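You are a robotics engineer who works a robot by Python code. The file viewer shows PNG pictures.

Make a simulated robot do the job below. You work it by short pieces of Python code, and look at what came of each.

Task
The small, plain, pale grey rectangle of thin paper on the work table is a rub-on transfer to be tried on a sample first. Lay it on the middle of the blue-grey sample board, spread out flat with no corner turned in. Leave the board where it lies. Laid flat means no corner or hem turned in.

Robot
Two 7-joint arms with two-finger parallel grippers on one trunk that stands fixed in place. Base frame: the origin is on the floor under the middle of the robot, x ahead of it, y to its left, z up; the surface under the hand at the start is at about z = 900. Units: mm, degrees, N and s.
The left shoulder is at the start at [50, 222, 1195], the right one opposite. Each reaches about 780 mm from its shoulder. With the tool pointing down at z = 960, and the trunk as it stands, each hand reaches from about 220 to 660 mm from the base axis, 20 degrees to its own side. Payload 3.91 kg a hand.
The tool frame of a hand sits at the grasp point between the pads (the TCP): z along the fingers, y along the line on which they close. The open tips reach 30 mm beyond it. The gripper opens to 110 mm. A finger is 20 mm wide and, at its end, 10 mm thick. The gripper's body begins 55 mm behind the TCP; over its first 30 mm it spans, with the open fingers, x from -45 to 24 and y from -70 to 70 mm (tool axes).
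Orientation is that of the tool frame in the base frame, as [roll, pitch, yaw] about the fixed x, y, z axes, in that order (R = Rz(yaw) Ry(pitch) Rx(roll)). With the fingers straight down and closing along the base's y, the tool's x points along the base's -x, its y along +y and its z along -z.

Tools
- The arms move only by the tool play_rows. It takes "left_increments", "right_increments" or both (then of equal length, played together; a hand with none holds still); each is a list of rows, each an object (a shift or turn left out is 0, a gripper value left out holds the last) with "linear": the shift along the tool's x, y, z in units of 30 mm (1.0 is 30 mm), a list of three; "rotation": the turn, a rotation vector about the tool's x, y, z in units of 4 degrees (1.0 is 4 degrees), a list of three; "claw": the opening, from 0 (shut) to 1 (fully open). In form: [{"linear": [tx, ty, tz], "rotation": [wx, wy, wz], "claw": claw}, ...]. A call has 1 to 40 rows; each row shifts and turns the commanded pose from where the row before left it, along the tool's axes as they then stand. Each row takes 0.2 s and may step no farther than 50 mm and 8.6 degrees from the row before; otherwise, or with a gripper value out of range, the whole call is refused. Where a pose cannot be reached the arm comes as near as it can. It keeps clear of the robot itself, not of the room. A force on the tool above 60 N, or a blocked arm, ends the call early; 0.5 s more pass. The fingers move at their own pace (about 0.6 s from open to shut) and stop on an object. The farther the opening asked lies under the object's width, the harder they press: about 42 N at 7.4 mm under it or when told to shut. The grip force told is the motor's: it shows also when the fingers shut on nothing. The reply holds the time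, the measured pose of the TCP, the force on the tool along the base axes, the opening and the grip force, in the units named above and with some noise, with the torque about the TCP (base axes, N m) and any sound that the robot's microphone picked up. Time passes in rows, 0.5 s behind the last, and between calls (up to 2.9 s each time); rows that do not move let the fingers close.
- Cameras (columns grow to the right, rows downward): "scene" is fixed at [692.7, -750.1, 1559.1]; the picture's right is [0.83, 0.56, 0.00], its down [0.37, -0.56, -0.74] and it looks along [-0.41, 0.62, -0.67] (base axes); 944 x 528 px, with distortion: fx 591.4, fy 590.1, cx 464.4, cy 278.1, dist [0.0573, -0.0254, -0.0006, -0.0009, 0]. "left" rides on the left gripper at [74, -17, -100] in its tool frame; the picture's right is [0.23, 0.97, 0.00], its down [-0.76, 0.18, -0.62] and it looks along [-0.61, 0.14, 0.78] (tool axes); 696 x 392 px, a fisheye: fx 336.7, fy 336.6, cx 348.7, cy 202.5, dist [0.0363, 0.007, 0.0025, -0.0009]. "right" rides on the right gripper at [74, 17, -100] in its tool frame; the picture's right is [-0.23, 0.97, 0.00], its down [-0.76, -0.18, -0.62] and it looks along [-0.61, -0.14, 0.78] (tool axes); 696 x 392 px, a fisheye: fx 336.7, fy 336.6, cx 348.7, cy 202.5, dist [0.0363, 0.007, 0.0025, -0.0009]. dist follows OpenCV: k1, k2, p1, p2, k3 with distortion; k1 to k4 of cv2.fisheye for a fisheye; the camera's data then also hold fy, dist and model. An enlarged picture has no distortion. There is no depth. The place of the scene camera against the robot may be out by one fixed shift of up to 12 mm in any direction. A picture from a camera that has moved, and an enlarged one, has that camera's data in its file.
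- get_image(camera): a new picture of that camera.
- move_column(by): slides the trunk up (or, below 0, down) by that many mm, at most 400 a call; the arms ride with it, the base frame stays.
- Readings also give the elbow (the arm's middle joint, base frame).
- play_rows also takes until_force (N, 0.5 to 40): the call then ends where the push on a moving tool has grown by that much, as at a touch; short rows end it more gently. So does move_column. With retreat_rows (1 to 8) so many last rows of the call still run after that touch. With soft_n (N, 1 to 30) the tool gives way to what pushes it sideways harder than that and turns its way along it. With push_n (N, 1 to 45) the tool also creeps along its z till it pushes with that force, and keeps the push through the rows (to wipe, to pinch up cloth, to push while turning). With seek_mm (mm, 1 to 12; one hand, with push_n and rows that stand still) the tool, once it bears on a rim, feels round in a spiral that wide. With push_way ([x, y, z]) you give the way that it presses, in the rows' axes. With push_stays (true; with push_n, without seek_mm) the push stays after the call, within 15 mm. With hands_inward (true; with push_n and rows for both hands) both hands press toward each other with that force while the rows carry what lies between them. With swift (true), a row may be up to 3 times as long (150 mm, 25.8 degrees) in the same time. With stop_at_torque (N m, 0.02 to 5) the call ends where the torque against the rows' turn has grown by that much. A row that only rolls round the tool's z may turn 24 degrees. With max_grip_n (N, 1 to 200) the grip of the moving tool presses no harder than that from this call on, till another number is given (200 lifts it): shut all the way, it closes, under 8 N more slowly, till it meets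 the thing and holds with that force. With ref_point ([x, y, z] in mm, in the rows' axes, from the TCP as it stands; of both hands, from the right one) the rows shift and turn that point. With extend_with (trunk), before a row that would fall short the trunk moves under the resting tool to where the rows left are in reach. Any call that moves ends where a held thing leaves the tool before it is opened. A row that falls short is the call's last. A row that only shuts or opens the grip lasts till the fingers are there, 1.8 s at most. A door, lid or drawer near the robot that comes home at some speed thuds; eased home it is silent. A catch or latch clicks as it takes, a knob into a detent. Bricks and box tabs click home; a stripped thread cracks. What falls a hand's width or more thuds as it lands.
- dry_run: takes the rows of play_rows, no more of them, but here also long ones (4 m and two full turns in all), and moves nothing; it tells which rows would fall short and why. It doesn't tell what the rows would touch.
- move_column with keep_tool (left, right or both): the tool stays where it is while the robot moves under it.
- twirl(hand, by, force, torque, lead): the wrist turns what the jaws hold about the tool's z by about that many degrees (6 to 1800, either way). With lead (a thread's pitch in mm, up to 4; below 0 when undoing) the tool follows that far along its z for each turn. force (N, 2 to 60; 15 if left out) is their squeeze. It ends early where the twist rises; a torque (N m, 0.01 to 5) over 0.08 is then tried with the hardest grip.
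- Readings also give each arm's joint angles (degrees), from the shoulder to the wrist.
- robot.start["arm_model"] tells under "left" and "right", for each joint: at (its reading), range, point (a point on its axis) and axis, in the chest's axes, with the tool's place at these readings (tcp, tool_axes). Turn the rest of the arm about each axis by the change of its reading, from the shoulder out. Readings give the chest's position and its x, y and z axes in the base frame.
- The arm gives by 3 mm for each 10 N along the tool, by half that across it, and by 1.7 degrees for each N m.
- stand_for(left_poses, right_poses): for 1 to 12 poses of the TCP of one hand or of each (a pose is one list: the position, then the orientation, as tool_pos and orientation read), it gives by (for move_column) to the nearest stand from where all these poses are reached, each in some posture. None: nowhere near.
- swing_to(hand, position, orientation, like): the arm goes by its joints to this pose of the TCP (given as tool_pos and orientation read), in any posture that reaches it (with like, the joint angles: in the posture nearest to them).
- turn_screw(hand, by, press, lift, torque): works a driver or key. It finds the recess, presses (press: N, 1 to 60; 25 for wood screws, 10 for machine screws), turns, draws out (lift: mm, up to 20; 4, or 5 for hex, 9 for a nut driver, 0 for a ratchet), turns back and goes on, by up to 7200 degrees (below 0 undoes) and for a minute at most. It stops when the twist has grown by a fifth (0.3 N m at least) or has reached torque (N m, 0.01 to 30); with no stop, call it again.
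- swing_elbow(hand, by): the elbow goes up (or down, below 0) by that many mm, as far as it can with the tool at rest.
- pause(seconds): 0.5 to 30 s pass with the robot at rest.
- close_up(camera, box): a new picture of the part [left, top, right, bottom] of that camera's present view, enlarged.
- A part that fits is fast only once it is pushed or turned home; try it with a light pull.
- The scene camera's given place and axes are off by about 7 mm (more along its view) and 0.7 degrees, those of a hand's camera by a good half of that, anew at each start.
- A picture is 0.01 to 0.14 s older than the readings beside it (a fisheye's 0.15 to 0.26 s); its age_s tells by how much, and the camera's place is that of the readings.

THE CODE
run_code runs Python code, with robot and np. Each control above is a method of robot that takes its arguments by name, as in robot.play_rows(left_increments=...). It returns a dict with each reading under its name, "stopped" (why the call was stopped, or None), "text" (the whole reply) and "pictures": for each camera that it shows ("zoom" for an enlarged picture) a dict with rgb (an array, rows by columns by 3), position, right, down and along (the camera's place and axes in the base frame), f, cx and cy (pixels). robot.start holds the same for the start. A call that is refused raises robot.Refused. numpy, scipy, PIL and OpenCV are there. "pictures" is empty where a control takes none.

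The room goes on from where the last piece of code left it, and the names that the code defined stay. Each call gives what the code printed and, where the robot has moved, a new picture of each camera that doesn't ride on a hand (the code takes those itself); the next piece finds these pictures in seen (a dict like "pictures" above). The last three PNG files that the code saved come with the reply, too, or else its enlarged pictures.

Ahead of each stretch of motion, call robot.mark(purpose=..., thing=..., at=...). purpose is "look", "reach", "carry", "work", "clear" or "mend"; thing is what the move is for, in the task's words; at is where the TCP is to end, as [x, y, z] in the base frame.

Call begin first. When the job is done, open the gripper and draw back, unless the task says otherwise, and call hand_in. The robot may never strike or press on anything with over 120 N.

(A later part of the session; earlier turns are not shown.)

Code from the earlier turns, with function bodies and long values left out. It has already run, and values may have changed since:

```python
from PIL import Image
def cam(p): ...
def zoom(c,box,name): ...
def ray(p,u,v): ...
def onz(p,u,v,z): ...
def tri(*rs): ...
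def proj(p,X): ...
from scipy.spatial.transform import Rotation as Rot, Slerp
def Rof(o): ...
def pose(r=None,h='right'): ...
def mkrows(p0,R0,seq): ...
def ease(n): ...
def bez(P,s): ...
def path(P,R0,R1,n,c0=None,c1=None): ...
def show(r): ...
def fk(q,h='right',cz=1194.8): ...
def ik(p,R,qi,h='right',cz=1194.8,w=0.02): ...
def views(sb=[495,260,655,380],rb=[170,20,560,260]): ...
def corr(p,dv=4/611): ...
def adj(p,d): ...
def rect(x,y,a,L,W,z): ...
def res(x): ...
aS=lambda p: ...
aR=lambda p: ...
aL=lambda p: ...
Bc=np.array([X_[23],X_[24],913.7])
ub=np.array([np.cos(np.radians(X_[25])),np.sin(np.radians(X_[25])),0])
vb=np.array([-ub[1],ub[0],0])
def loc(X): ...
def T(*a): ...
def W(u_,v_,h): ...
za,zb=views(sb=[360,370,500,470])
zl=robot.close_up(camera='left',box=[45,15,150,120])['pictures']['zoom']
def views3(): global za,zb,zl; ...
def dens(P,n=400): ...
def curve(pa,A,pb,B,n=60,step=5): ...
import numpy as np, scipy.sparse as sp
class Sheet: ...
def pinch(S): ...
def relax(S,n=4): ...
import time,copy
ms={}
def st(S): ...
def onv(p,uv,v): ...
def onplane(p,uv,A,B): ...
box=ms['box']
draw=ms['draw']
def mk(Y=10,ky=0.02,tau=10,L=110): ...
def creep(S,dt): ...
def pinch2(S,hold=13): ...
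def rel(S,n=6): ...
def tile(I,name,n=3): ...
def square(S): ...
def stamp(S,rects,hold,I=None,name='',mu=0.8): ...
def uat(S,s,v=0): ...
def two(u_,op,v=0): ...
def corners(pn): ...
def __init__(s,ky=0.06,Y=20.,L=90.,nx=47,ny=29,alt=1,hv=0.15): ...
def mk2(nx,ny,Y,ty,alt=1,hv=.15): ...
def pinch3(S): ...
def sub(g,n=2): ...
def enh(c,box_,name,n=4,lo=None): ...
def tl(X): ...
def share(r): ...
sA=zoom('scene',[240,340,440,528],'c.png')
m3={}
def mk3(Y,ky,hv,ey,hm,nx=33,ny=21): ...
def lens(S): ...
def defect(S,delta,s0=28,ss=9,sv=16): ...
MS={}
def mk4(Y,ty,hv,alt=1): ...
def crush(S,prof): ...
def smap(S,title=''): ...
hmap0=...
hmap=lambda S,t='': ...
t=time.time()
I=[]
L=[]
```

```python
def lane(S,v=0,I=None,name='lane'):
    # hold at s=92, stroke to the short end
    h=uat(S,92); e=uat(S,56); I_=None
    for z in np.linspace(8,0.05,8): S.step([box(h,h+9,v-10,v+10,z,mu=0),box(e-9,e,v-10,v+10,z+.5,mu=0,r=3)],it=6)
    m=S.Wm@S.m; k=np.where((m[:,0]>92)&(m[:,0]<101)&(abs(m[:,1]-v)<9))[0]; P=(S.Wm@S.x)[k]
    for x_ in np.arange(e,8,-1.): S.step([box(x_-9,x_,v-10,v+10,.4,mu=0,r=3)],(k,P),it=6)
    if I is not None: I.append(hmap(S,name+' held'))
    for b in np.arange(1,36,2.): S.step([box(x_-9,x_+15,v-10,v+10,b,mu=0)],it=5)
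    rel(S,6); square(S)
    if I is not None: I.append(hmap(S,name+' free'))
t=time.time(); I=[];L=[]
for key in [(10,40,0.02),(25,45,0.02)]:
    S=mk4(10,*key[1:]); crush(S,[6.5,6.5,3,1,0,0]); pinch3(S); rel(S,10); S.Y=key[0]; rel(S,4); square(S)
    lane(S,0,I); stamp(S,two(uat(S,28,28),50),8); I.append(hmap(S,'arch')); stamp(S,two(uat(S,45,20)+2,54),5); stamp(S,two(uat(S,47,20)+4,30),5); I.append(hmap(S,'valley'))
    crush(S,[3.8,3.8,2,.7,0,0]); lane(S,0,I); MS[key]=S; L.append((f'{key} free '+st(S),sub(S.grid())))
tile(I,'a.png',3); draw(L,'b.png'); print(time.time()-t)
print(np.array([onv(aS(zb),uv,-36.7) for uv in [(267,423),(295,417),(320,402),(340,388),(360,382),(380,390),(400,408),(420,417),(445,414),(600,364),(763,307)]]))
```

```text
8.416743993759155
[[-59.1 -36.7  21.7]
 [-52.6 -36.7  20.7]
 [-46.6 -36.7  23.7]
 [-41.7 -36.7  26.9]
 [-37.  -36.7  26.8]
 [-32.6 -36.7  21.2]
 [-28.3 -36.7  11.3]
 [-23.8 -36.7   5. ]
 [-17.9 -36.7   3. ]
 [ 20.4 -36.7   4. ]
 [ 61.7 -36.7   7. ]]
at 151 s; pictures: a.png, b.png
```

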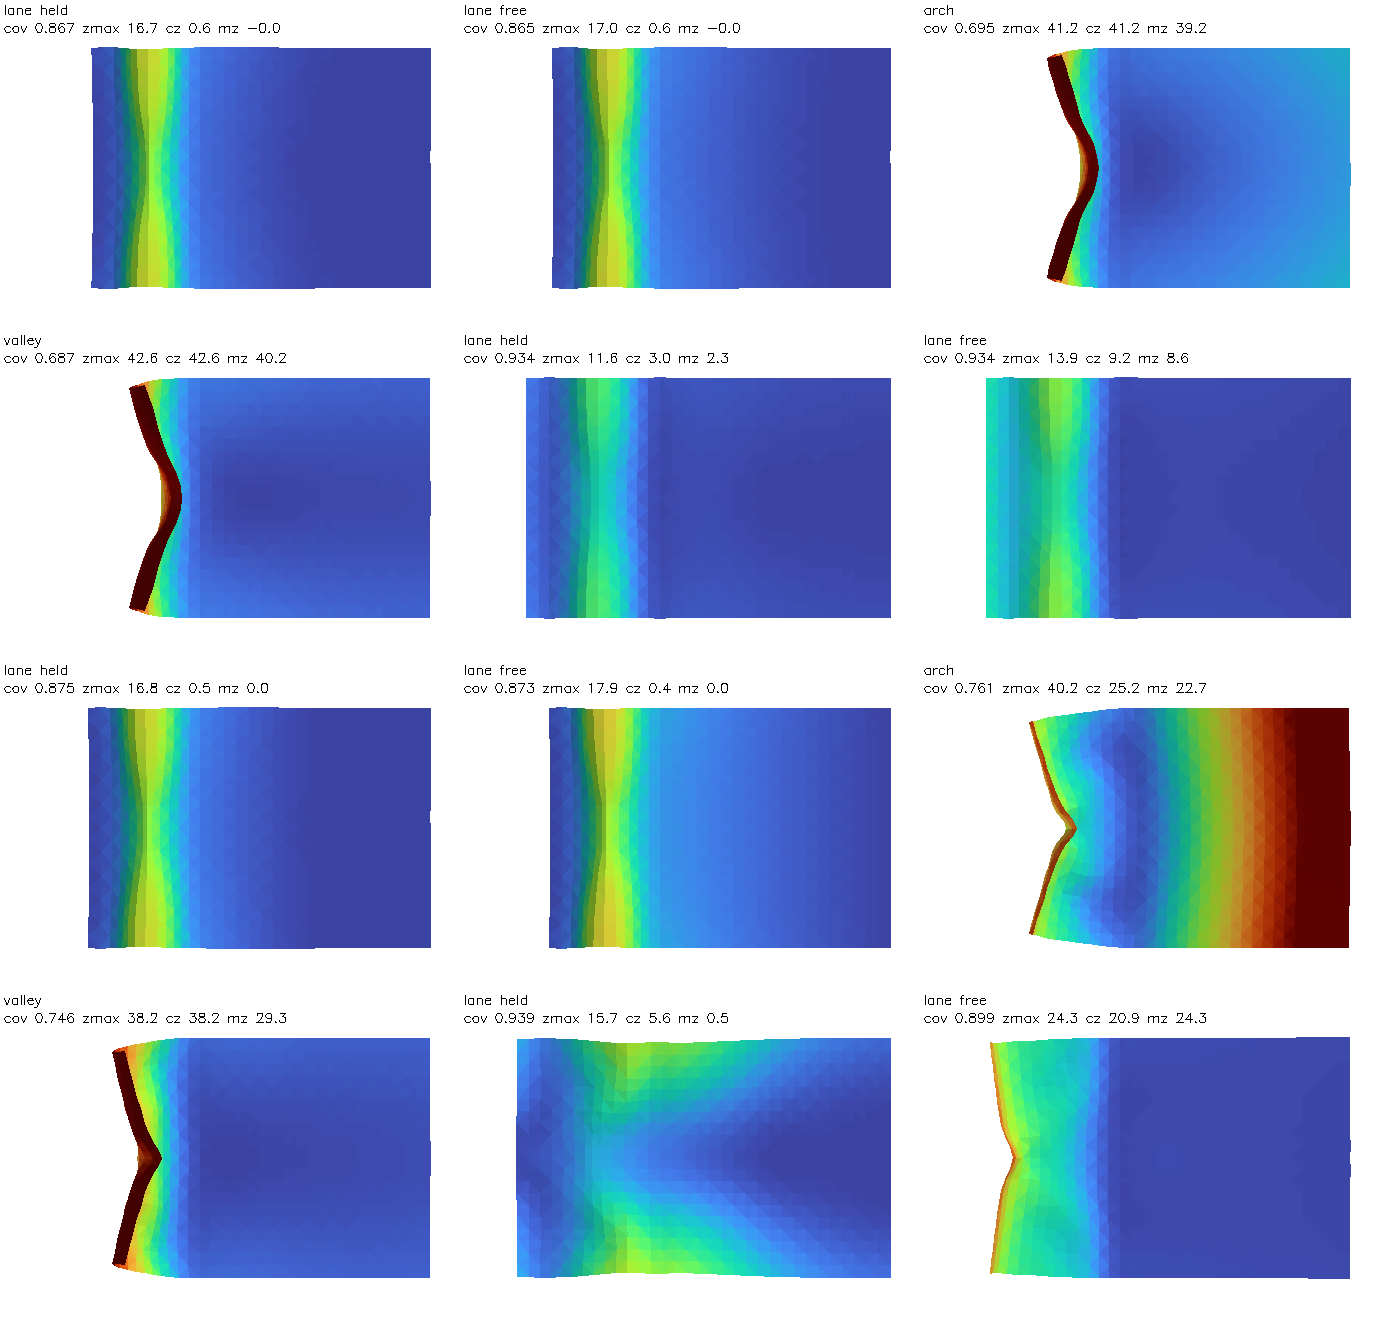

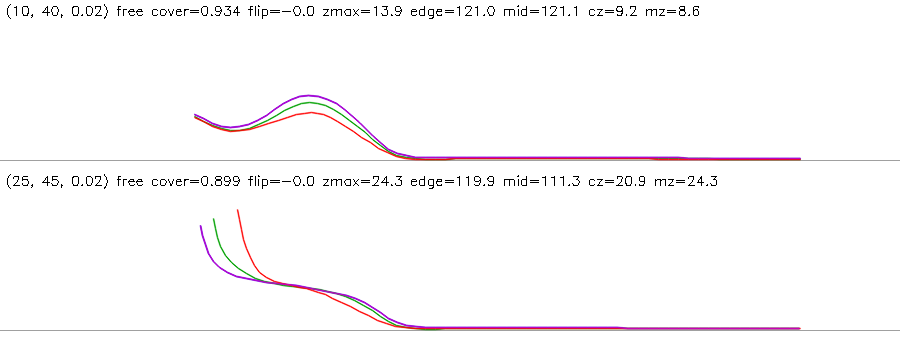

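```python
def state(Y=25,ty=40,cr=4.5):
    S=mk4(Y,ty,0.02); S.kc=10; crush(S,np.array([1,1,.5,.15,0,0])*cr)
    rows_={1:(38,38),2:(5,5),3:(-30,-12),4:(-34,-12),5:(20,10),6:(34,38)}
    g=S.grid(); a=0; P=np.array([129.5,0.]); 
    for i in range(15,-1,-1):
        a+=np.radians(np.mean(rows_.get(i+1,(0,0)))); P=P+8.094*np.array([-np.cos(a),np.sin(a)]); g[i,:,0]=P[0]; g[i,:,2]=P[1]
    th=S.ang(S.x); i0=S.H[:,0]//11; i1=S.H[:,1]//11; v=np.abs(S.m[S.H[:,:2],1].mean(1))
    sg=np.sign(th[(i0==6)&(i1==6)][0])
    for i,(e,c) in rows_.items():
        k=(i0==i)&(i1==i); S.t0[k]=sg*np.radians(np.interp(v[k],[4,28],[c,e]))
    ms['relax'](S,14); square(S); return S
def fing(piv,op,phi,v):
    Rm=Rot.from_euler('y',-phi,degrees=True).as_matrix(); o=np.array([piv,v,0.05])
    return [(o+Rm@np.array([c,0,40.]),np.array([4.5,10,40.]),1.2,0.,np.zeros(3),Rm) for c in (4.5,-op-4.5)]
def edgebend(S,v,se,a,op,phi,I=None):
    piv=uat(S,64.75,v)-64.75+se+a; edge=piv-a
    brd=(np.array([edge+100,0,-50.]),np.array([100,70,50.]),1.,0.2,np.zeros(3)); tab=(np.array([0,0,-514.]),np.array([1e3,1e3,500.]),1.,0.4,np.zeros(3))
    for z in np.linspace(16,0,16): S.step([(b[0]+[0,0,z],)+b[1:] for b in fing(piv,op,0,v)]+[brd],floor=tab,it=6)
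    X=S.Wm@S.x; k=np.where((X[:,0]>piv-.1)&(X[:,0]<piv+2.1)&(abs(X[:,1]-v)<9))[0]; P=X[k]
    for f in np.linspace(0,phi,20): S.step(fing(piv,op,f,v)+[brd],(k,P),floor=tab,it=8)
    gb=sub(S.grid()); gb[:,:,2]+=14
    for f in np.linspace(phi,-20,20): S.step(fing(piv,op,f,v)[1:]+[brd],(k,P),floor=tab,it=6)
    S.x[:,2]-=min(0,S.x[:,2].min()); rel(S,10); square(S); return gb
t=time.time(); I=[];L=[]
S0_=state(); I.append(hmap(S0_,'now')); L.append(('now '+st(S0_),sub(S0_.grid())))
for nm,ops in [('c 47 a14 o25 22',[(0,47,14,25,22)]),('c 47 a14 o25 15',[(0,47,14,25,15)]),('sides',[(-24,46,14,25,20),(24,46,14,25,20)])]:
    S=copy.deepcopy(S0_)
    for o in ops: gb=edgebend(S,*o)
    I.append(hmap(S,nm)); L.append((nm+' bent',gb)); L.append((nm+' '+st(S),sub(S.grid())))
S=state(cr=1); I.append(hmap(S,'pulled')); S=state(cr=1); edgebend(S,0,47,14,25,20); I.append(hmap(S,'pulled+bent'))
tile(I,'a.png',3); draw(L,'b.png'); print(time.time()-t)
```

```text
5.440709590911865
at 151 s; pictures: a.png, b.png
```

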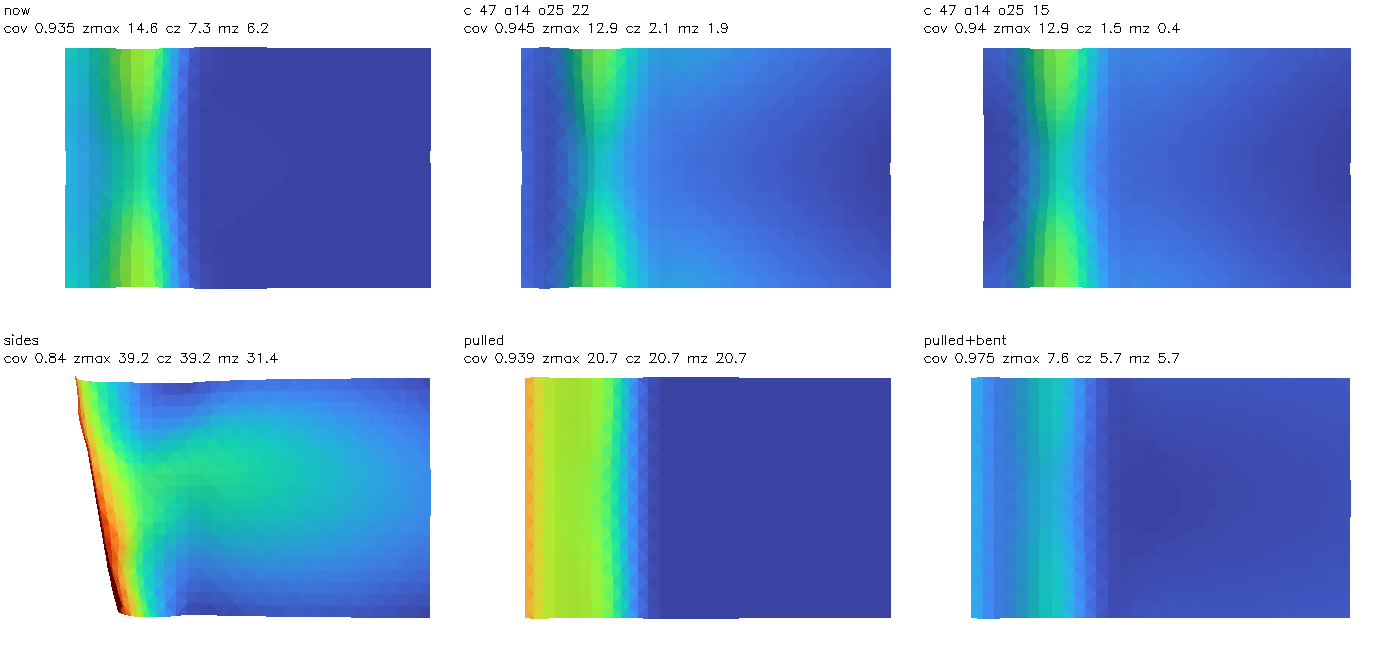

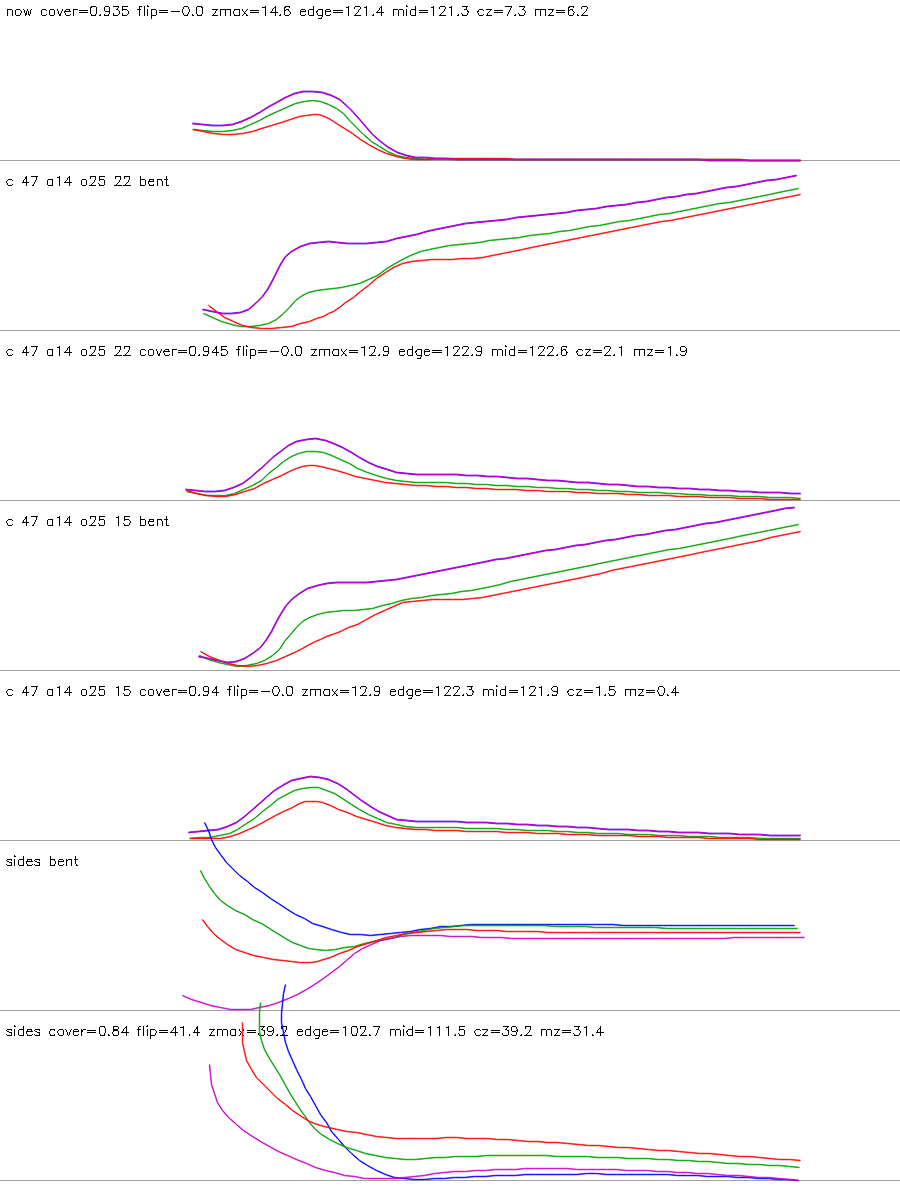

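```python
t=time.time(); I=[]
A1=MS[(25,45,0.02)]
A2=state(cr=4); i0=A2.H[:,0]//11; i1=A2.H[:,1]//11; A2.t0[(i0==i1)&((i0==3)|(i0==4))]*=0.35; ms['relax'](A2,14); square(A2)
A3=state(Y=40,ty=40,cr=4.5); stamp(A3,two(uat(A3,28,28),50),8)
for A in (A1,A2,A3):
    I.append(hmap(A,'now'))
    for o in [(0,47,14,25,22),(0,42,14,25,22),(0,47,10,20,27)]:
        S=copy.deepcopy(A); S.kc=10; edgebend(S,*o); I.append(hmap(S,str(o)))
tile(I,'a.png',4); print(time.time()-t)
print('panel edge',[loc(onz(aS(sA),*uv,919)) for uv in [(360,100),(361,300),(362,500)]])
print('board end',[loc(onz(aS(sA),*uv,913.7)) for uv in [(478,173),(541,431)]],[loc(onz(aR(za),*uv,913.7)) for uv in [(3,285),(60,390),(100,457)]])
```

```text
10.012147426605225
panel edge [array([-145.2,  125.9,    5.3]), array([-160.4,   14.7,    5.3]), array([-172.8,  -76.2,    5.3])]
board end [array([-99.1,  68.3,   0. ]), array([-99.2, -68.3,   0. ])] [array([-95.8,  46.5,   0. ]), array([-99. ,   7.2,   0. ]), array([-100.1,  -25.3,    0. ])]
at 151 s; pictures: a.png
```

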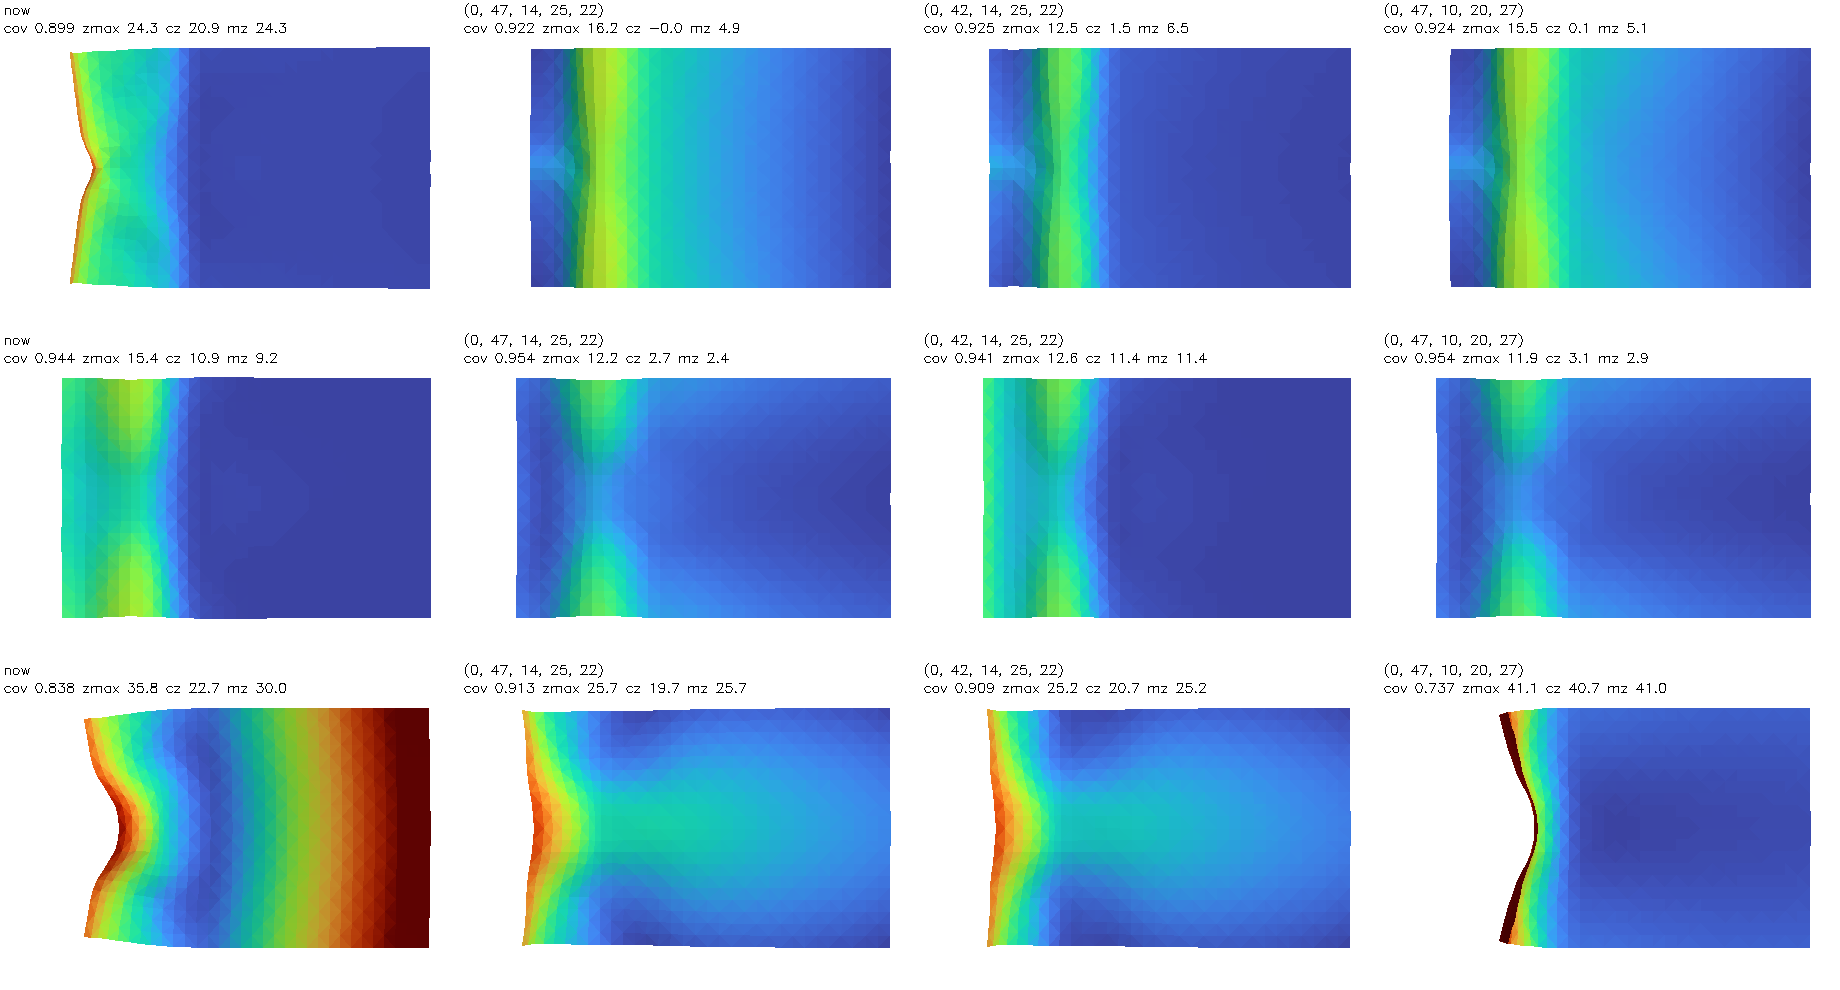

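```python
t=time.time(); I=[]
A4=copy.deepcopy(A3); stamp(A4,two(uat(A4,47,20)+4,30),5); lane(A4,0)
for A in (A1,A2,A3,A4):
    I.append(hmap(A,'now'))
    for ops in [[(0,47,12,32,18)],[(0,39,20,32,18)],[(0,47,12,40,16)]]:
        S=copy.deepcopy(A); S.kc=10
        for o in ops: edgebend(S,*o)
        I.append(hmap(S,str(ops)))
tile(I,'a.png',4); print(time.time()-t)
```

```text
13.203279972076416
at 151 s; pictures: a.png
```

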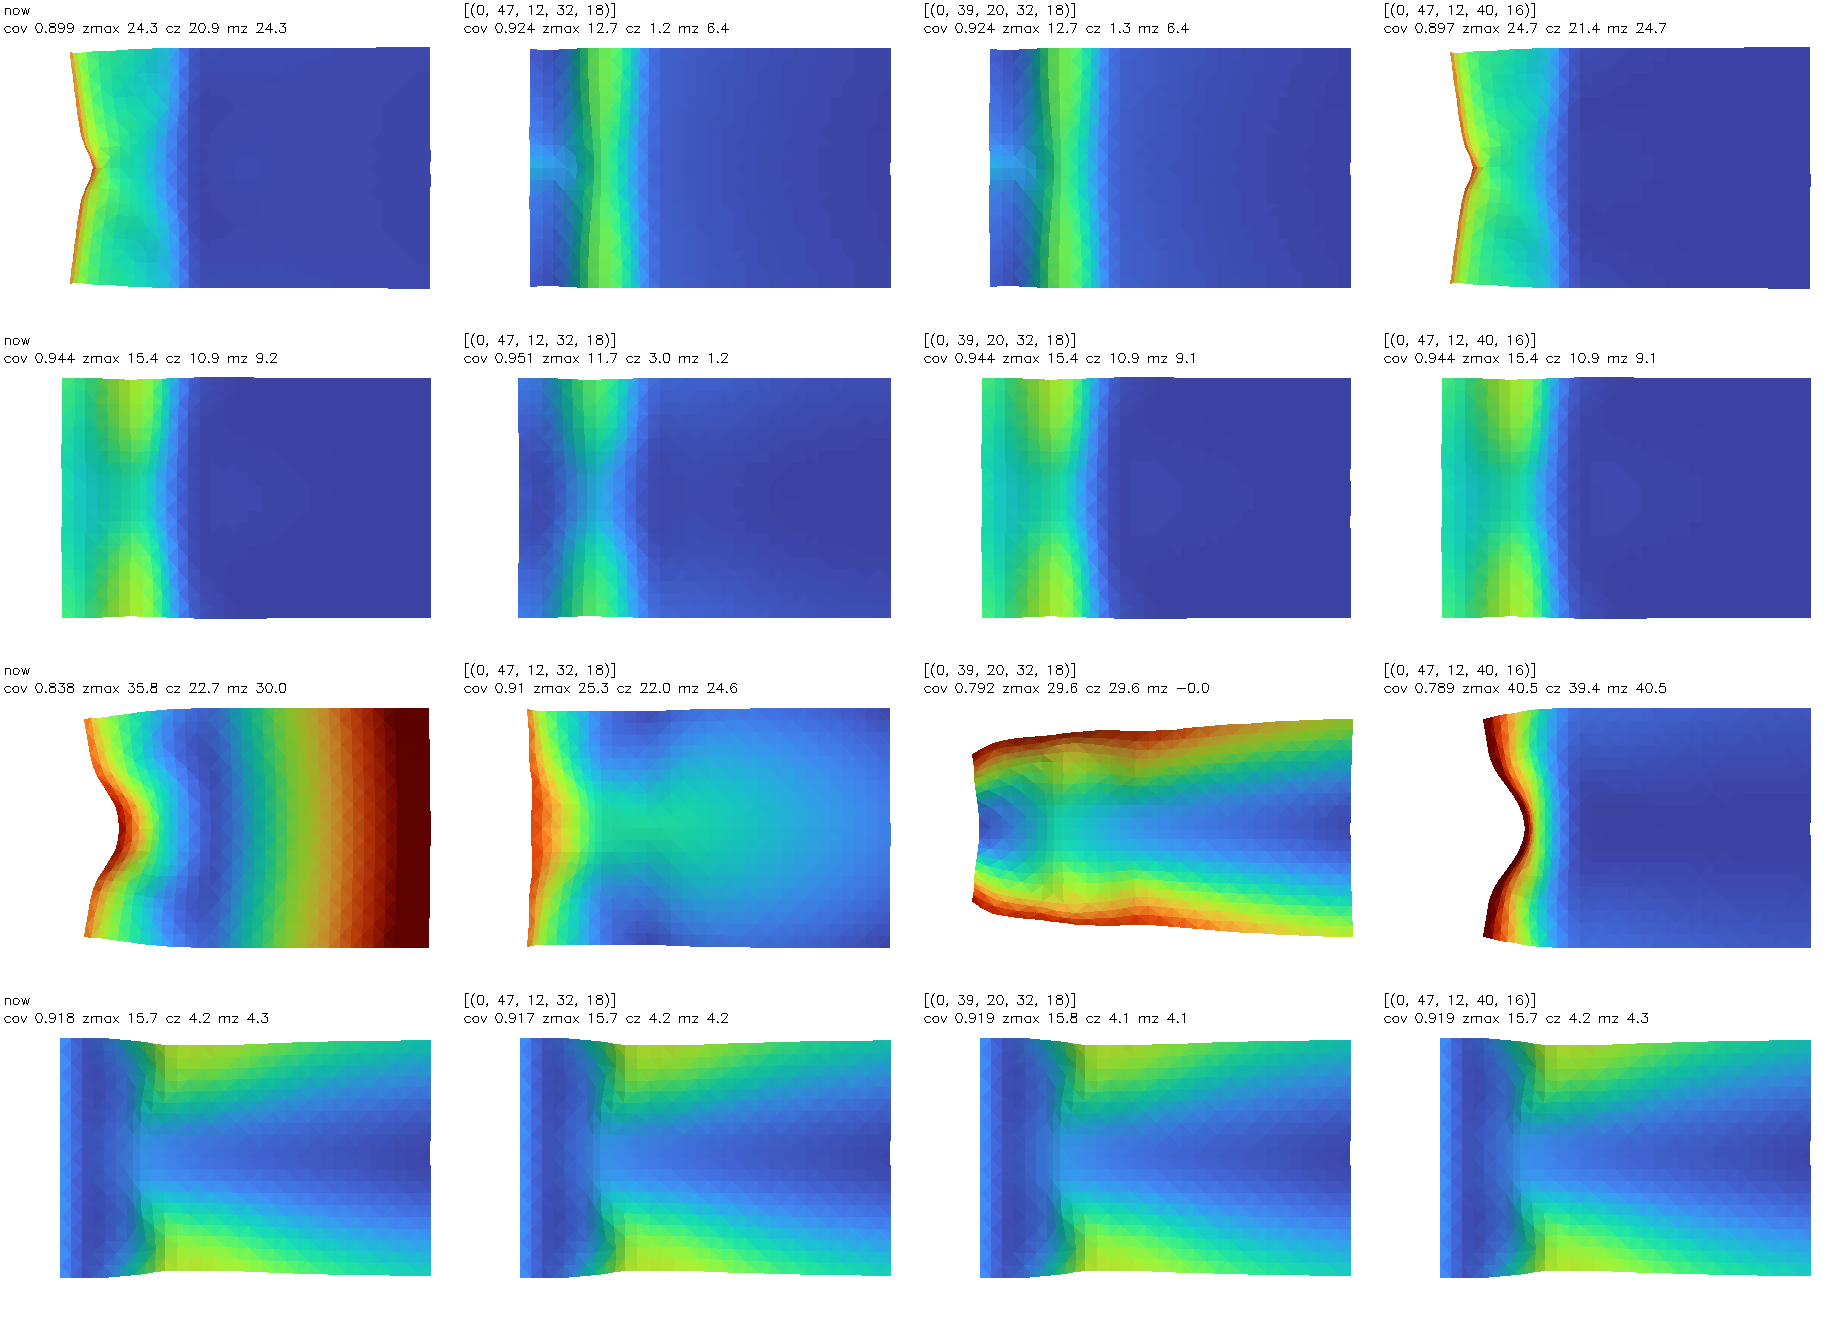

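```python
Rb0=Rof([180,0,142.4])
def PP(uf,v,op,tilt,h=0):
    # pose with the inner finger's face edge at uf; tilt>0: inner finger lower
    R=Rb0*Rot.from_euler('x',tilt,degrees=True)
    piv=Bc+uf*ub+v*vb+[0,0,h+(6*np.sin(np.radians(tilt)) if tilt>0 else 0)]
    return piv-R.apply([0,op/2,29.7]),R,op/110
p0,R0=pose()
a,Ra,_=PP(-8,2,13,4,1.5)
seq=path([p0,a+[0,0,30],a+[0,0,24],a],R0,Ra,8)
seq=[(x,R,c/110) for (x,R,_),c in zip(seq,[60,35,13,13,13,13,13,13])]
s2=[PP(-8-77.5*s_,2,13+13*s_,4) for s_ in ease(12)]+[PP(-85.5,2,26,4-26*s_) for s_ in ease(8)]
d=robot.dry_run(right_increments=mkrows(p0,R0,seq+s2))['text']; print(d)
if d.startswith('every'):
    robot.mark(purpose='reach',thing='fold in the rub-on transfer paper',at=a.tolist())
    last=robot.play_rows(right_increments=mkrows(p0,R0,seq))
    last=robot.play_rows(right_increments=[{'linear':[0,0,1/30]}]*2+[{}]*2,push_n=6); share(last); print(loc(pose()[0]))
    views3()
```

```text
every row is in reach
F(y,x,z) -0.4 0.0 7.34 CoP y 7.2 x 4.0 grip 12.9 0.0 [-176.6, 0.5, 142.3]
[-13.    2.5  28.9]
at 154 s; pictures: scene, a.png, b.png, c.png
```

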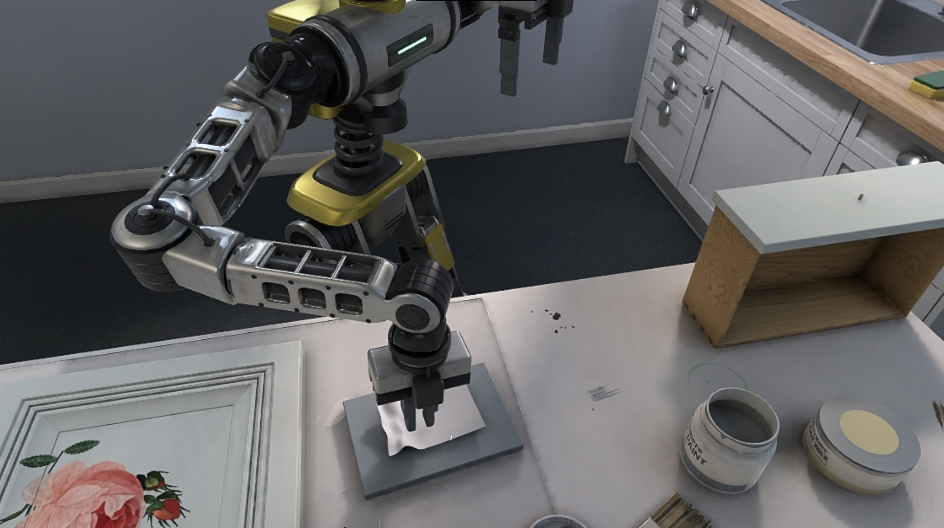

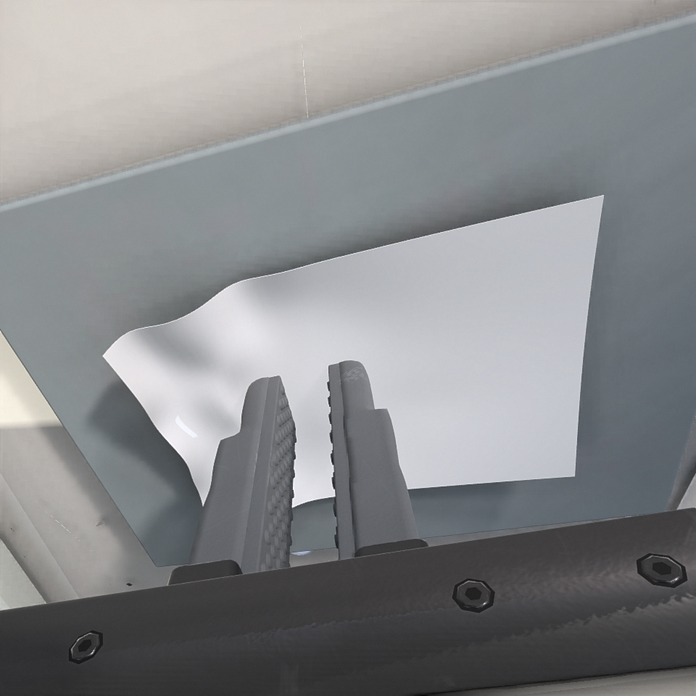

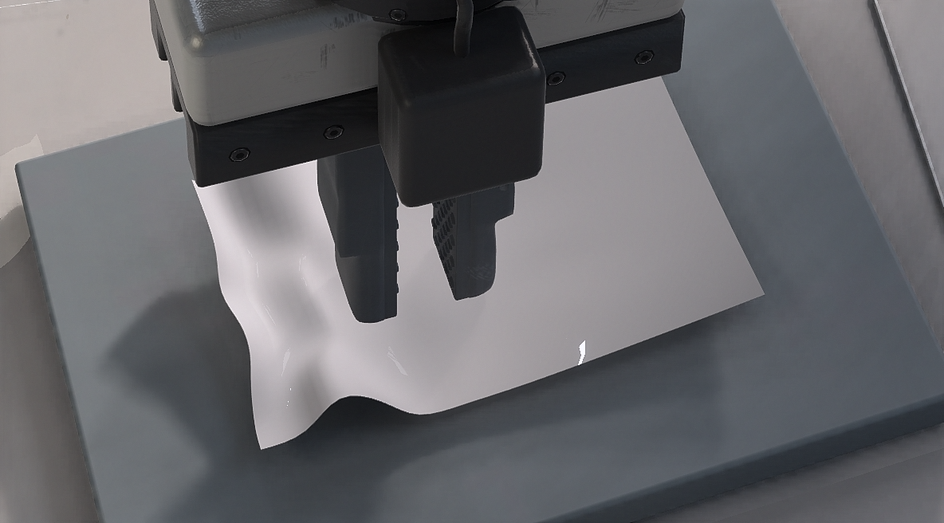

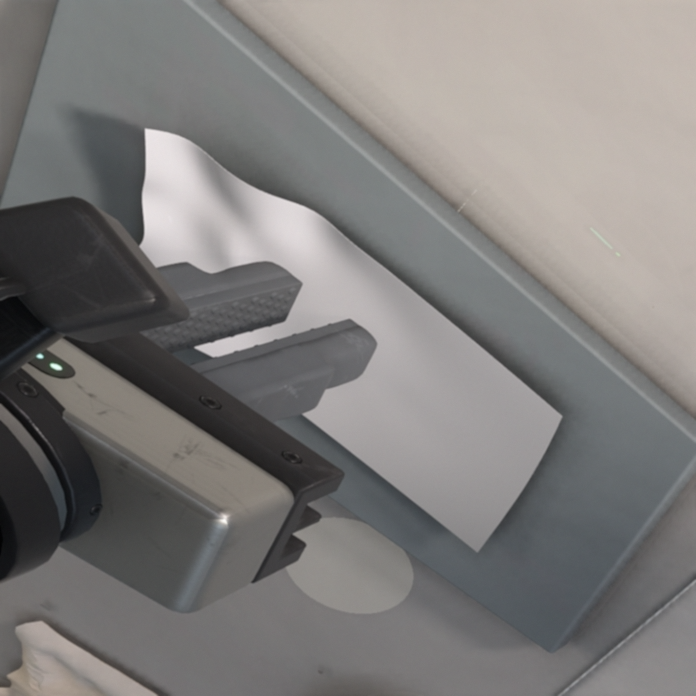

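```python
def face():
    p,R=pose(); op=last['right_grip_width']; return loc(p+R.apply([0,op/2,29.7])),loc(p+R.apply([0,-op/2,29.7]))
print(face())
a,Ra,_=PP(-8.3,2.3,13,4)
s2=[PP(-8.3-77.7*s_,2.3,13+13*s_,4) for s_ in ease(12)]
robot.mark(purpose='work',thing='slide the fold of the rub-on transfer paper onto the edge of the board',at=s2[-1][0].tolist())
last=robot.play_rows(right_increments=mkrows(a,Ra,s2),push_n=5); share(last); print(face())
def views4():
    global za,zb,zl
    za,zb=views(sb=[300,385,450,490])
    zl=robot.close_up(camera='left',box=[25,0,125,100])['pictures']['zoom']; Image.fromarray(zl['rgb']).save('c.png')
views4()
```

```text
(array([-8.3,  2.2, -1.1]), array([-21.2,   2.2,  -0.4]))
F(y,x,z) 0.1 -0.9 4.5 CoP y 28.1 x 5.4 grip 24.0 0.5 [-176.8, 0.2, 142.3]
(array([-84.8,   2.6,  -0. ]), array([-108.8,    2.6,    1.3]))
at 157 s; pictures: scene, a.png, b.png, c.png
```

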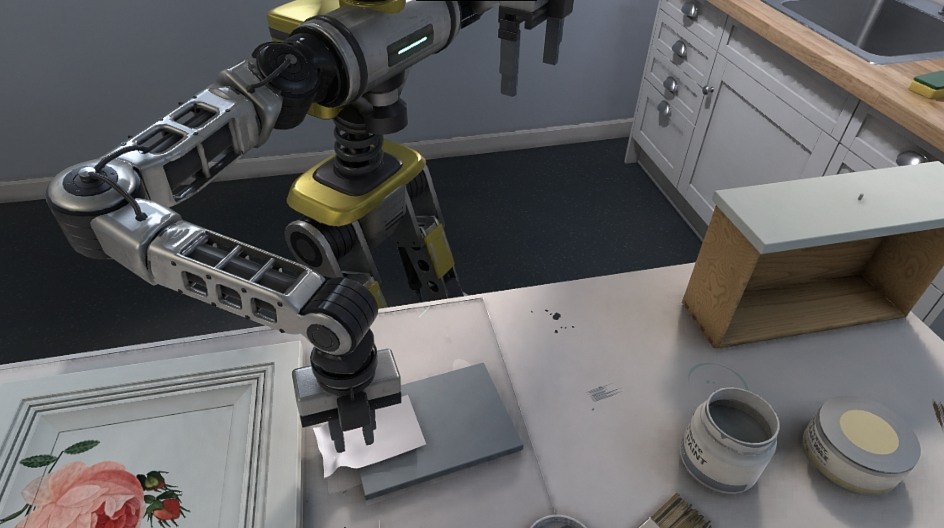

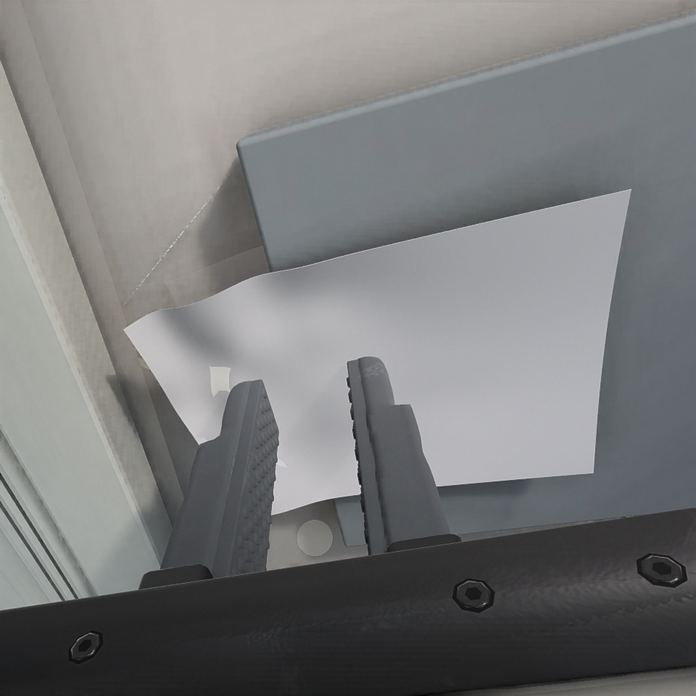

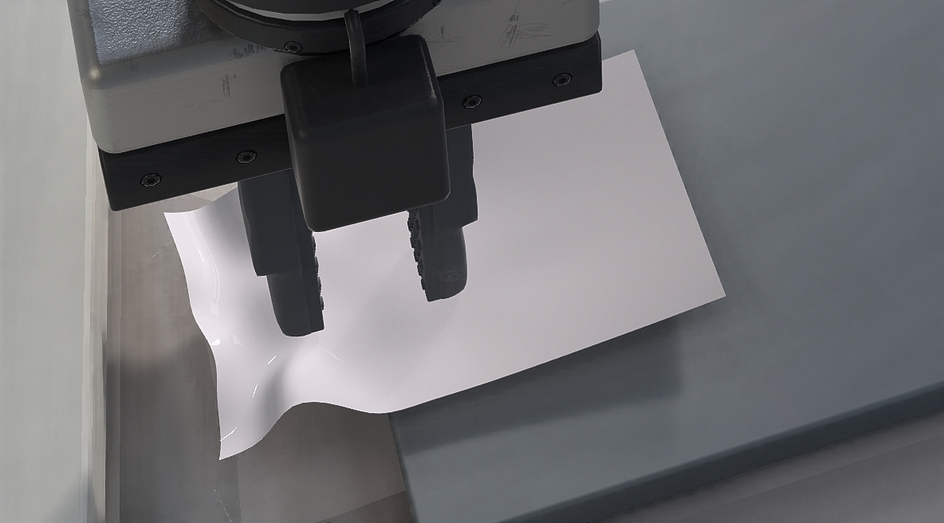

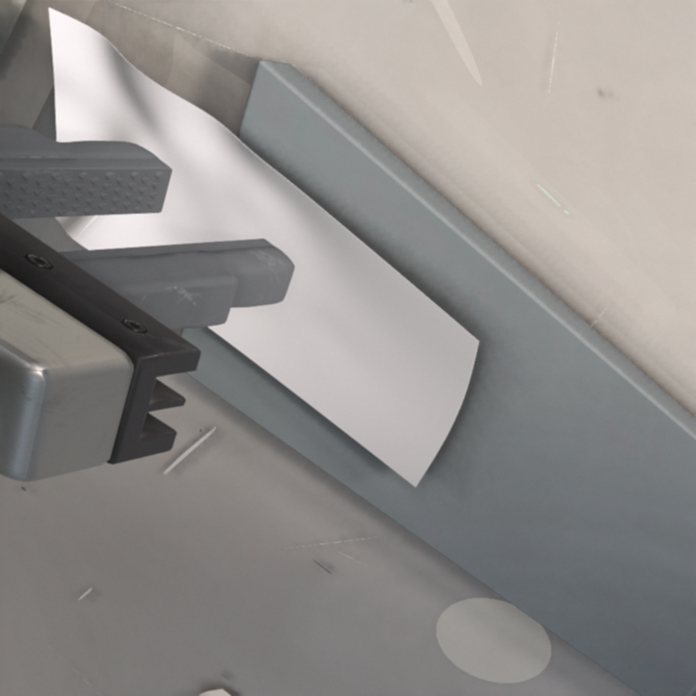

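```python
print([loc(onz(aR(za),*uv,913.2)) for uv in [(238,150),(265,268),(337,505),(346,543)]])
a,Ra,_=PP(-84.8,2.6,24,4)
s2=[PP(-84.8,2.6,24+3.5*min(1,3*s_),4-25*s_) for s_ in ease(10)]
robot.mark(purpose='work',thing='bend the fold of the rub-on transfer paper back',at=s2[-1][0].tolist())
last=robot.play_rows(right_increments=mkrows(a,Ra,s2)+[{}]*2,push_n=8); share(last); print(face())
views4()
```

```text
[array([-100.1,   69.7,   -0.5]), array([-101.4,   43.1,   -0.5]), array([-99.2, -45.1,  -0.5]), array([-99.6, -66.4,  -0.5])]
F(y,x,z) 3.3 0.7 10.38 CoP y -17.8 x 3.4 grip 26.6 0.1 [159.0, 0.4, 142.0]
(array([-87.7,   1.7,   0.3]), array([-112.6,    1.8,   -9.2]))
at 159 s; pictures: scene, a.png, b.png, c.png
```

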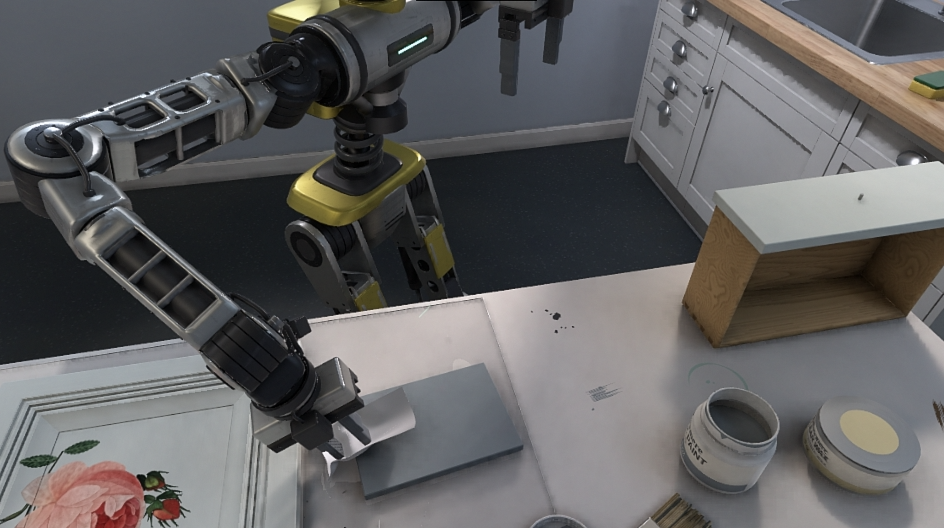

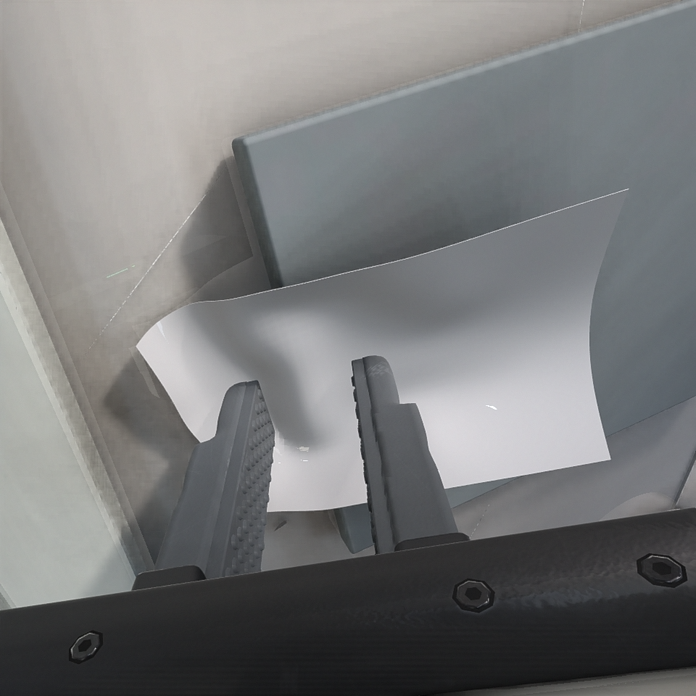

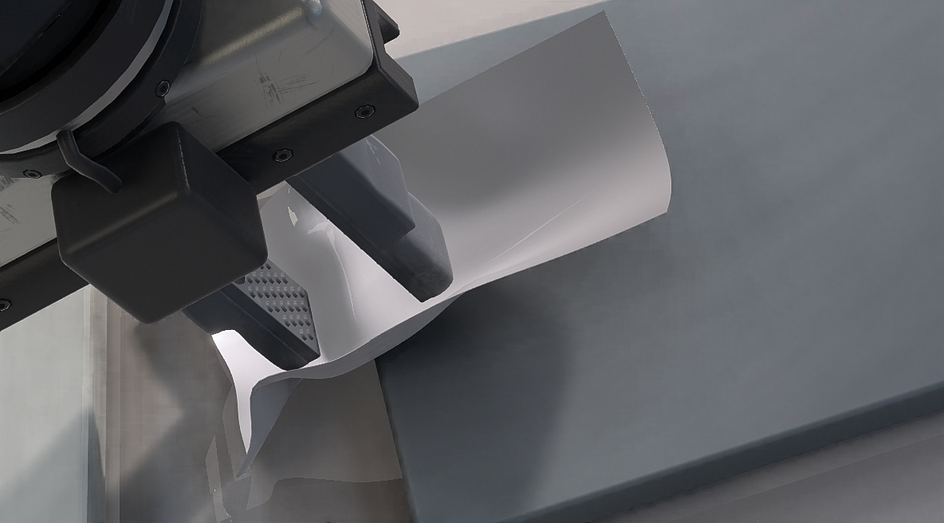

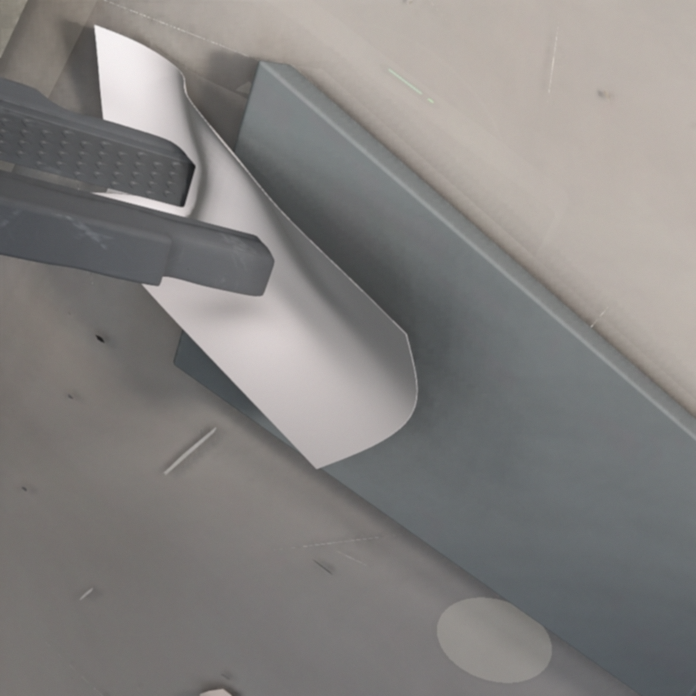

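```python
a,Ra,_=PP(-86,2.0,27,-21)
s2=[PP(-86,2.0,27,-21+28*s_) for s_ in ease(10)]
s2=[(x,R,None) for x,R,c in s2]
robot.mark(purpose='work',thing='bend the fold of the rub-on transfer paper back',at=s2[-1][0].tolist())
last=robot.play_rows(right_increments=mkrows(a,Ra,s2),push_n=6); share(last); print(face())
views4()
```

```text
F(y,x,z) -1.7 -0.2 7.5 CoP y 26.5 x 7.4 grip 26.9 0.0 [-173.4, 0.4, 142.1]
(array([-86.2,   1.8,   0.4]), array([-112.9,    2. ,    3.4]))
at 162 s; pictures: scene, a.png, b.png, c.png
```

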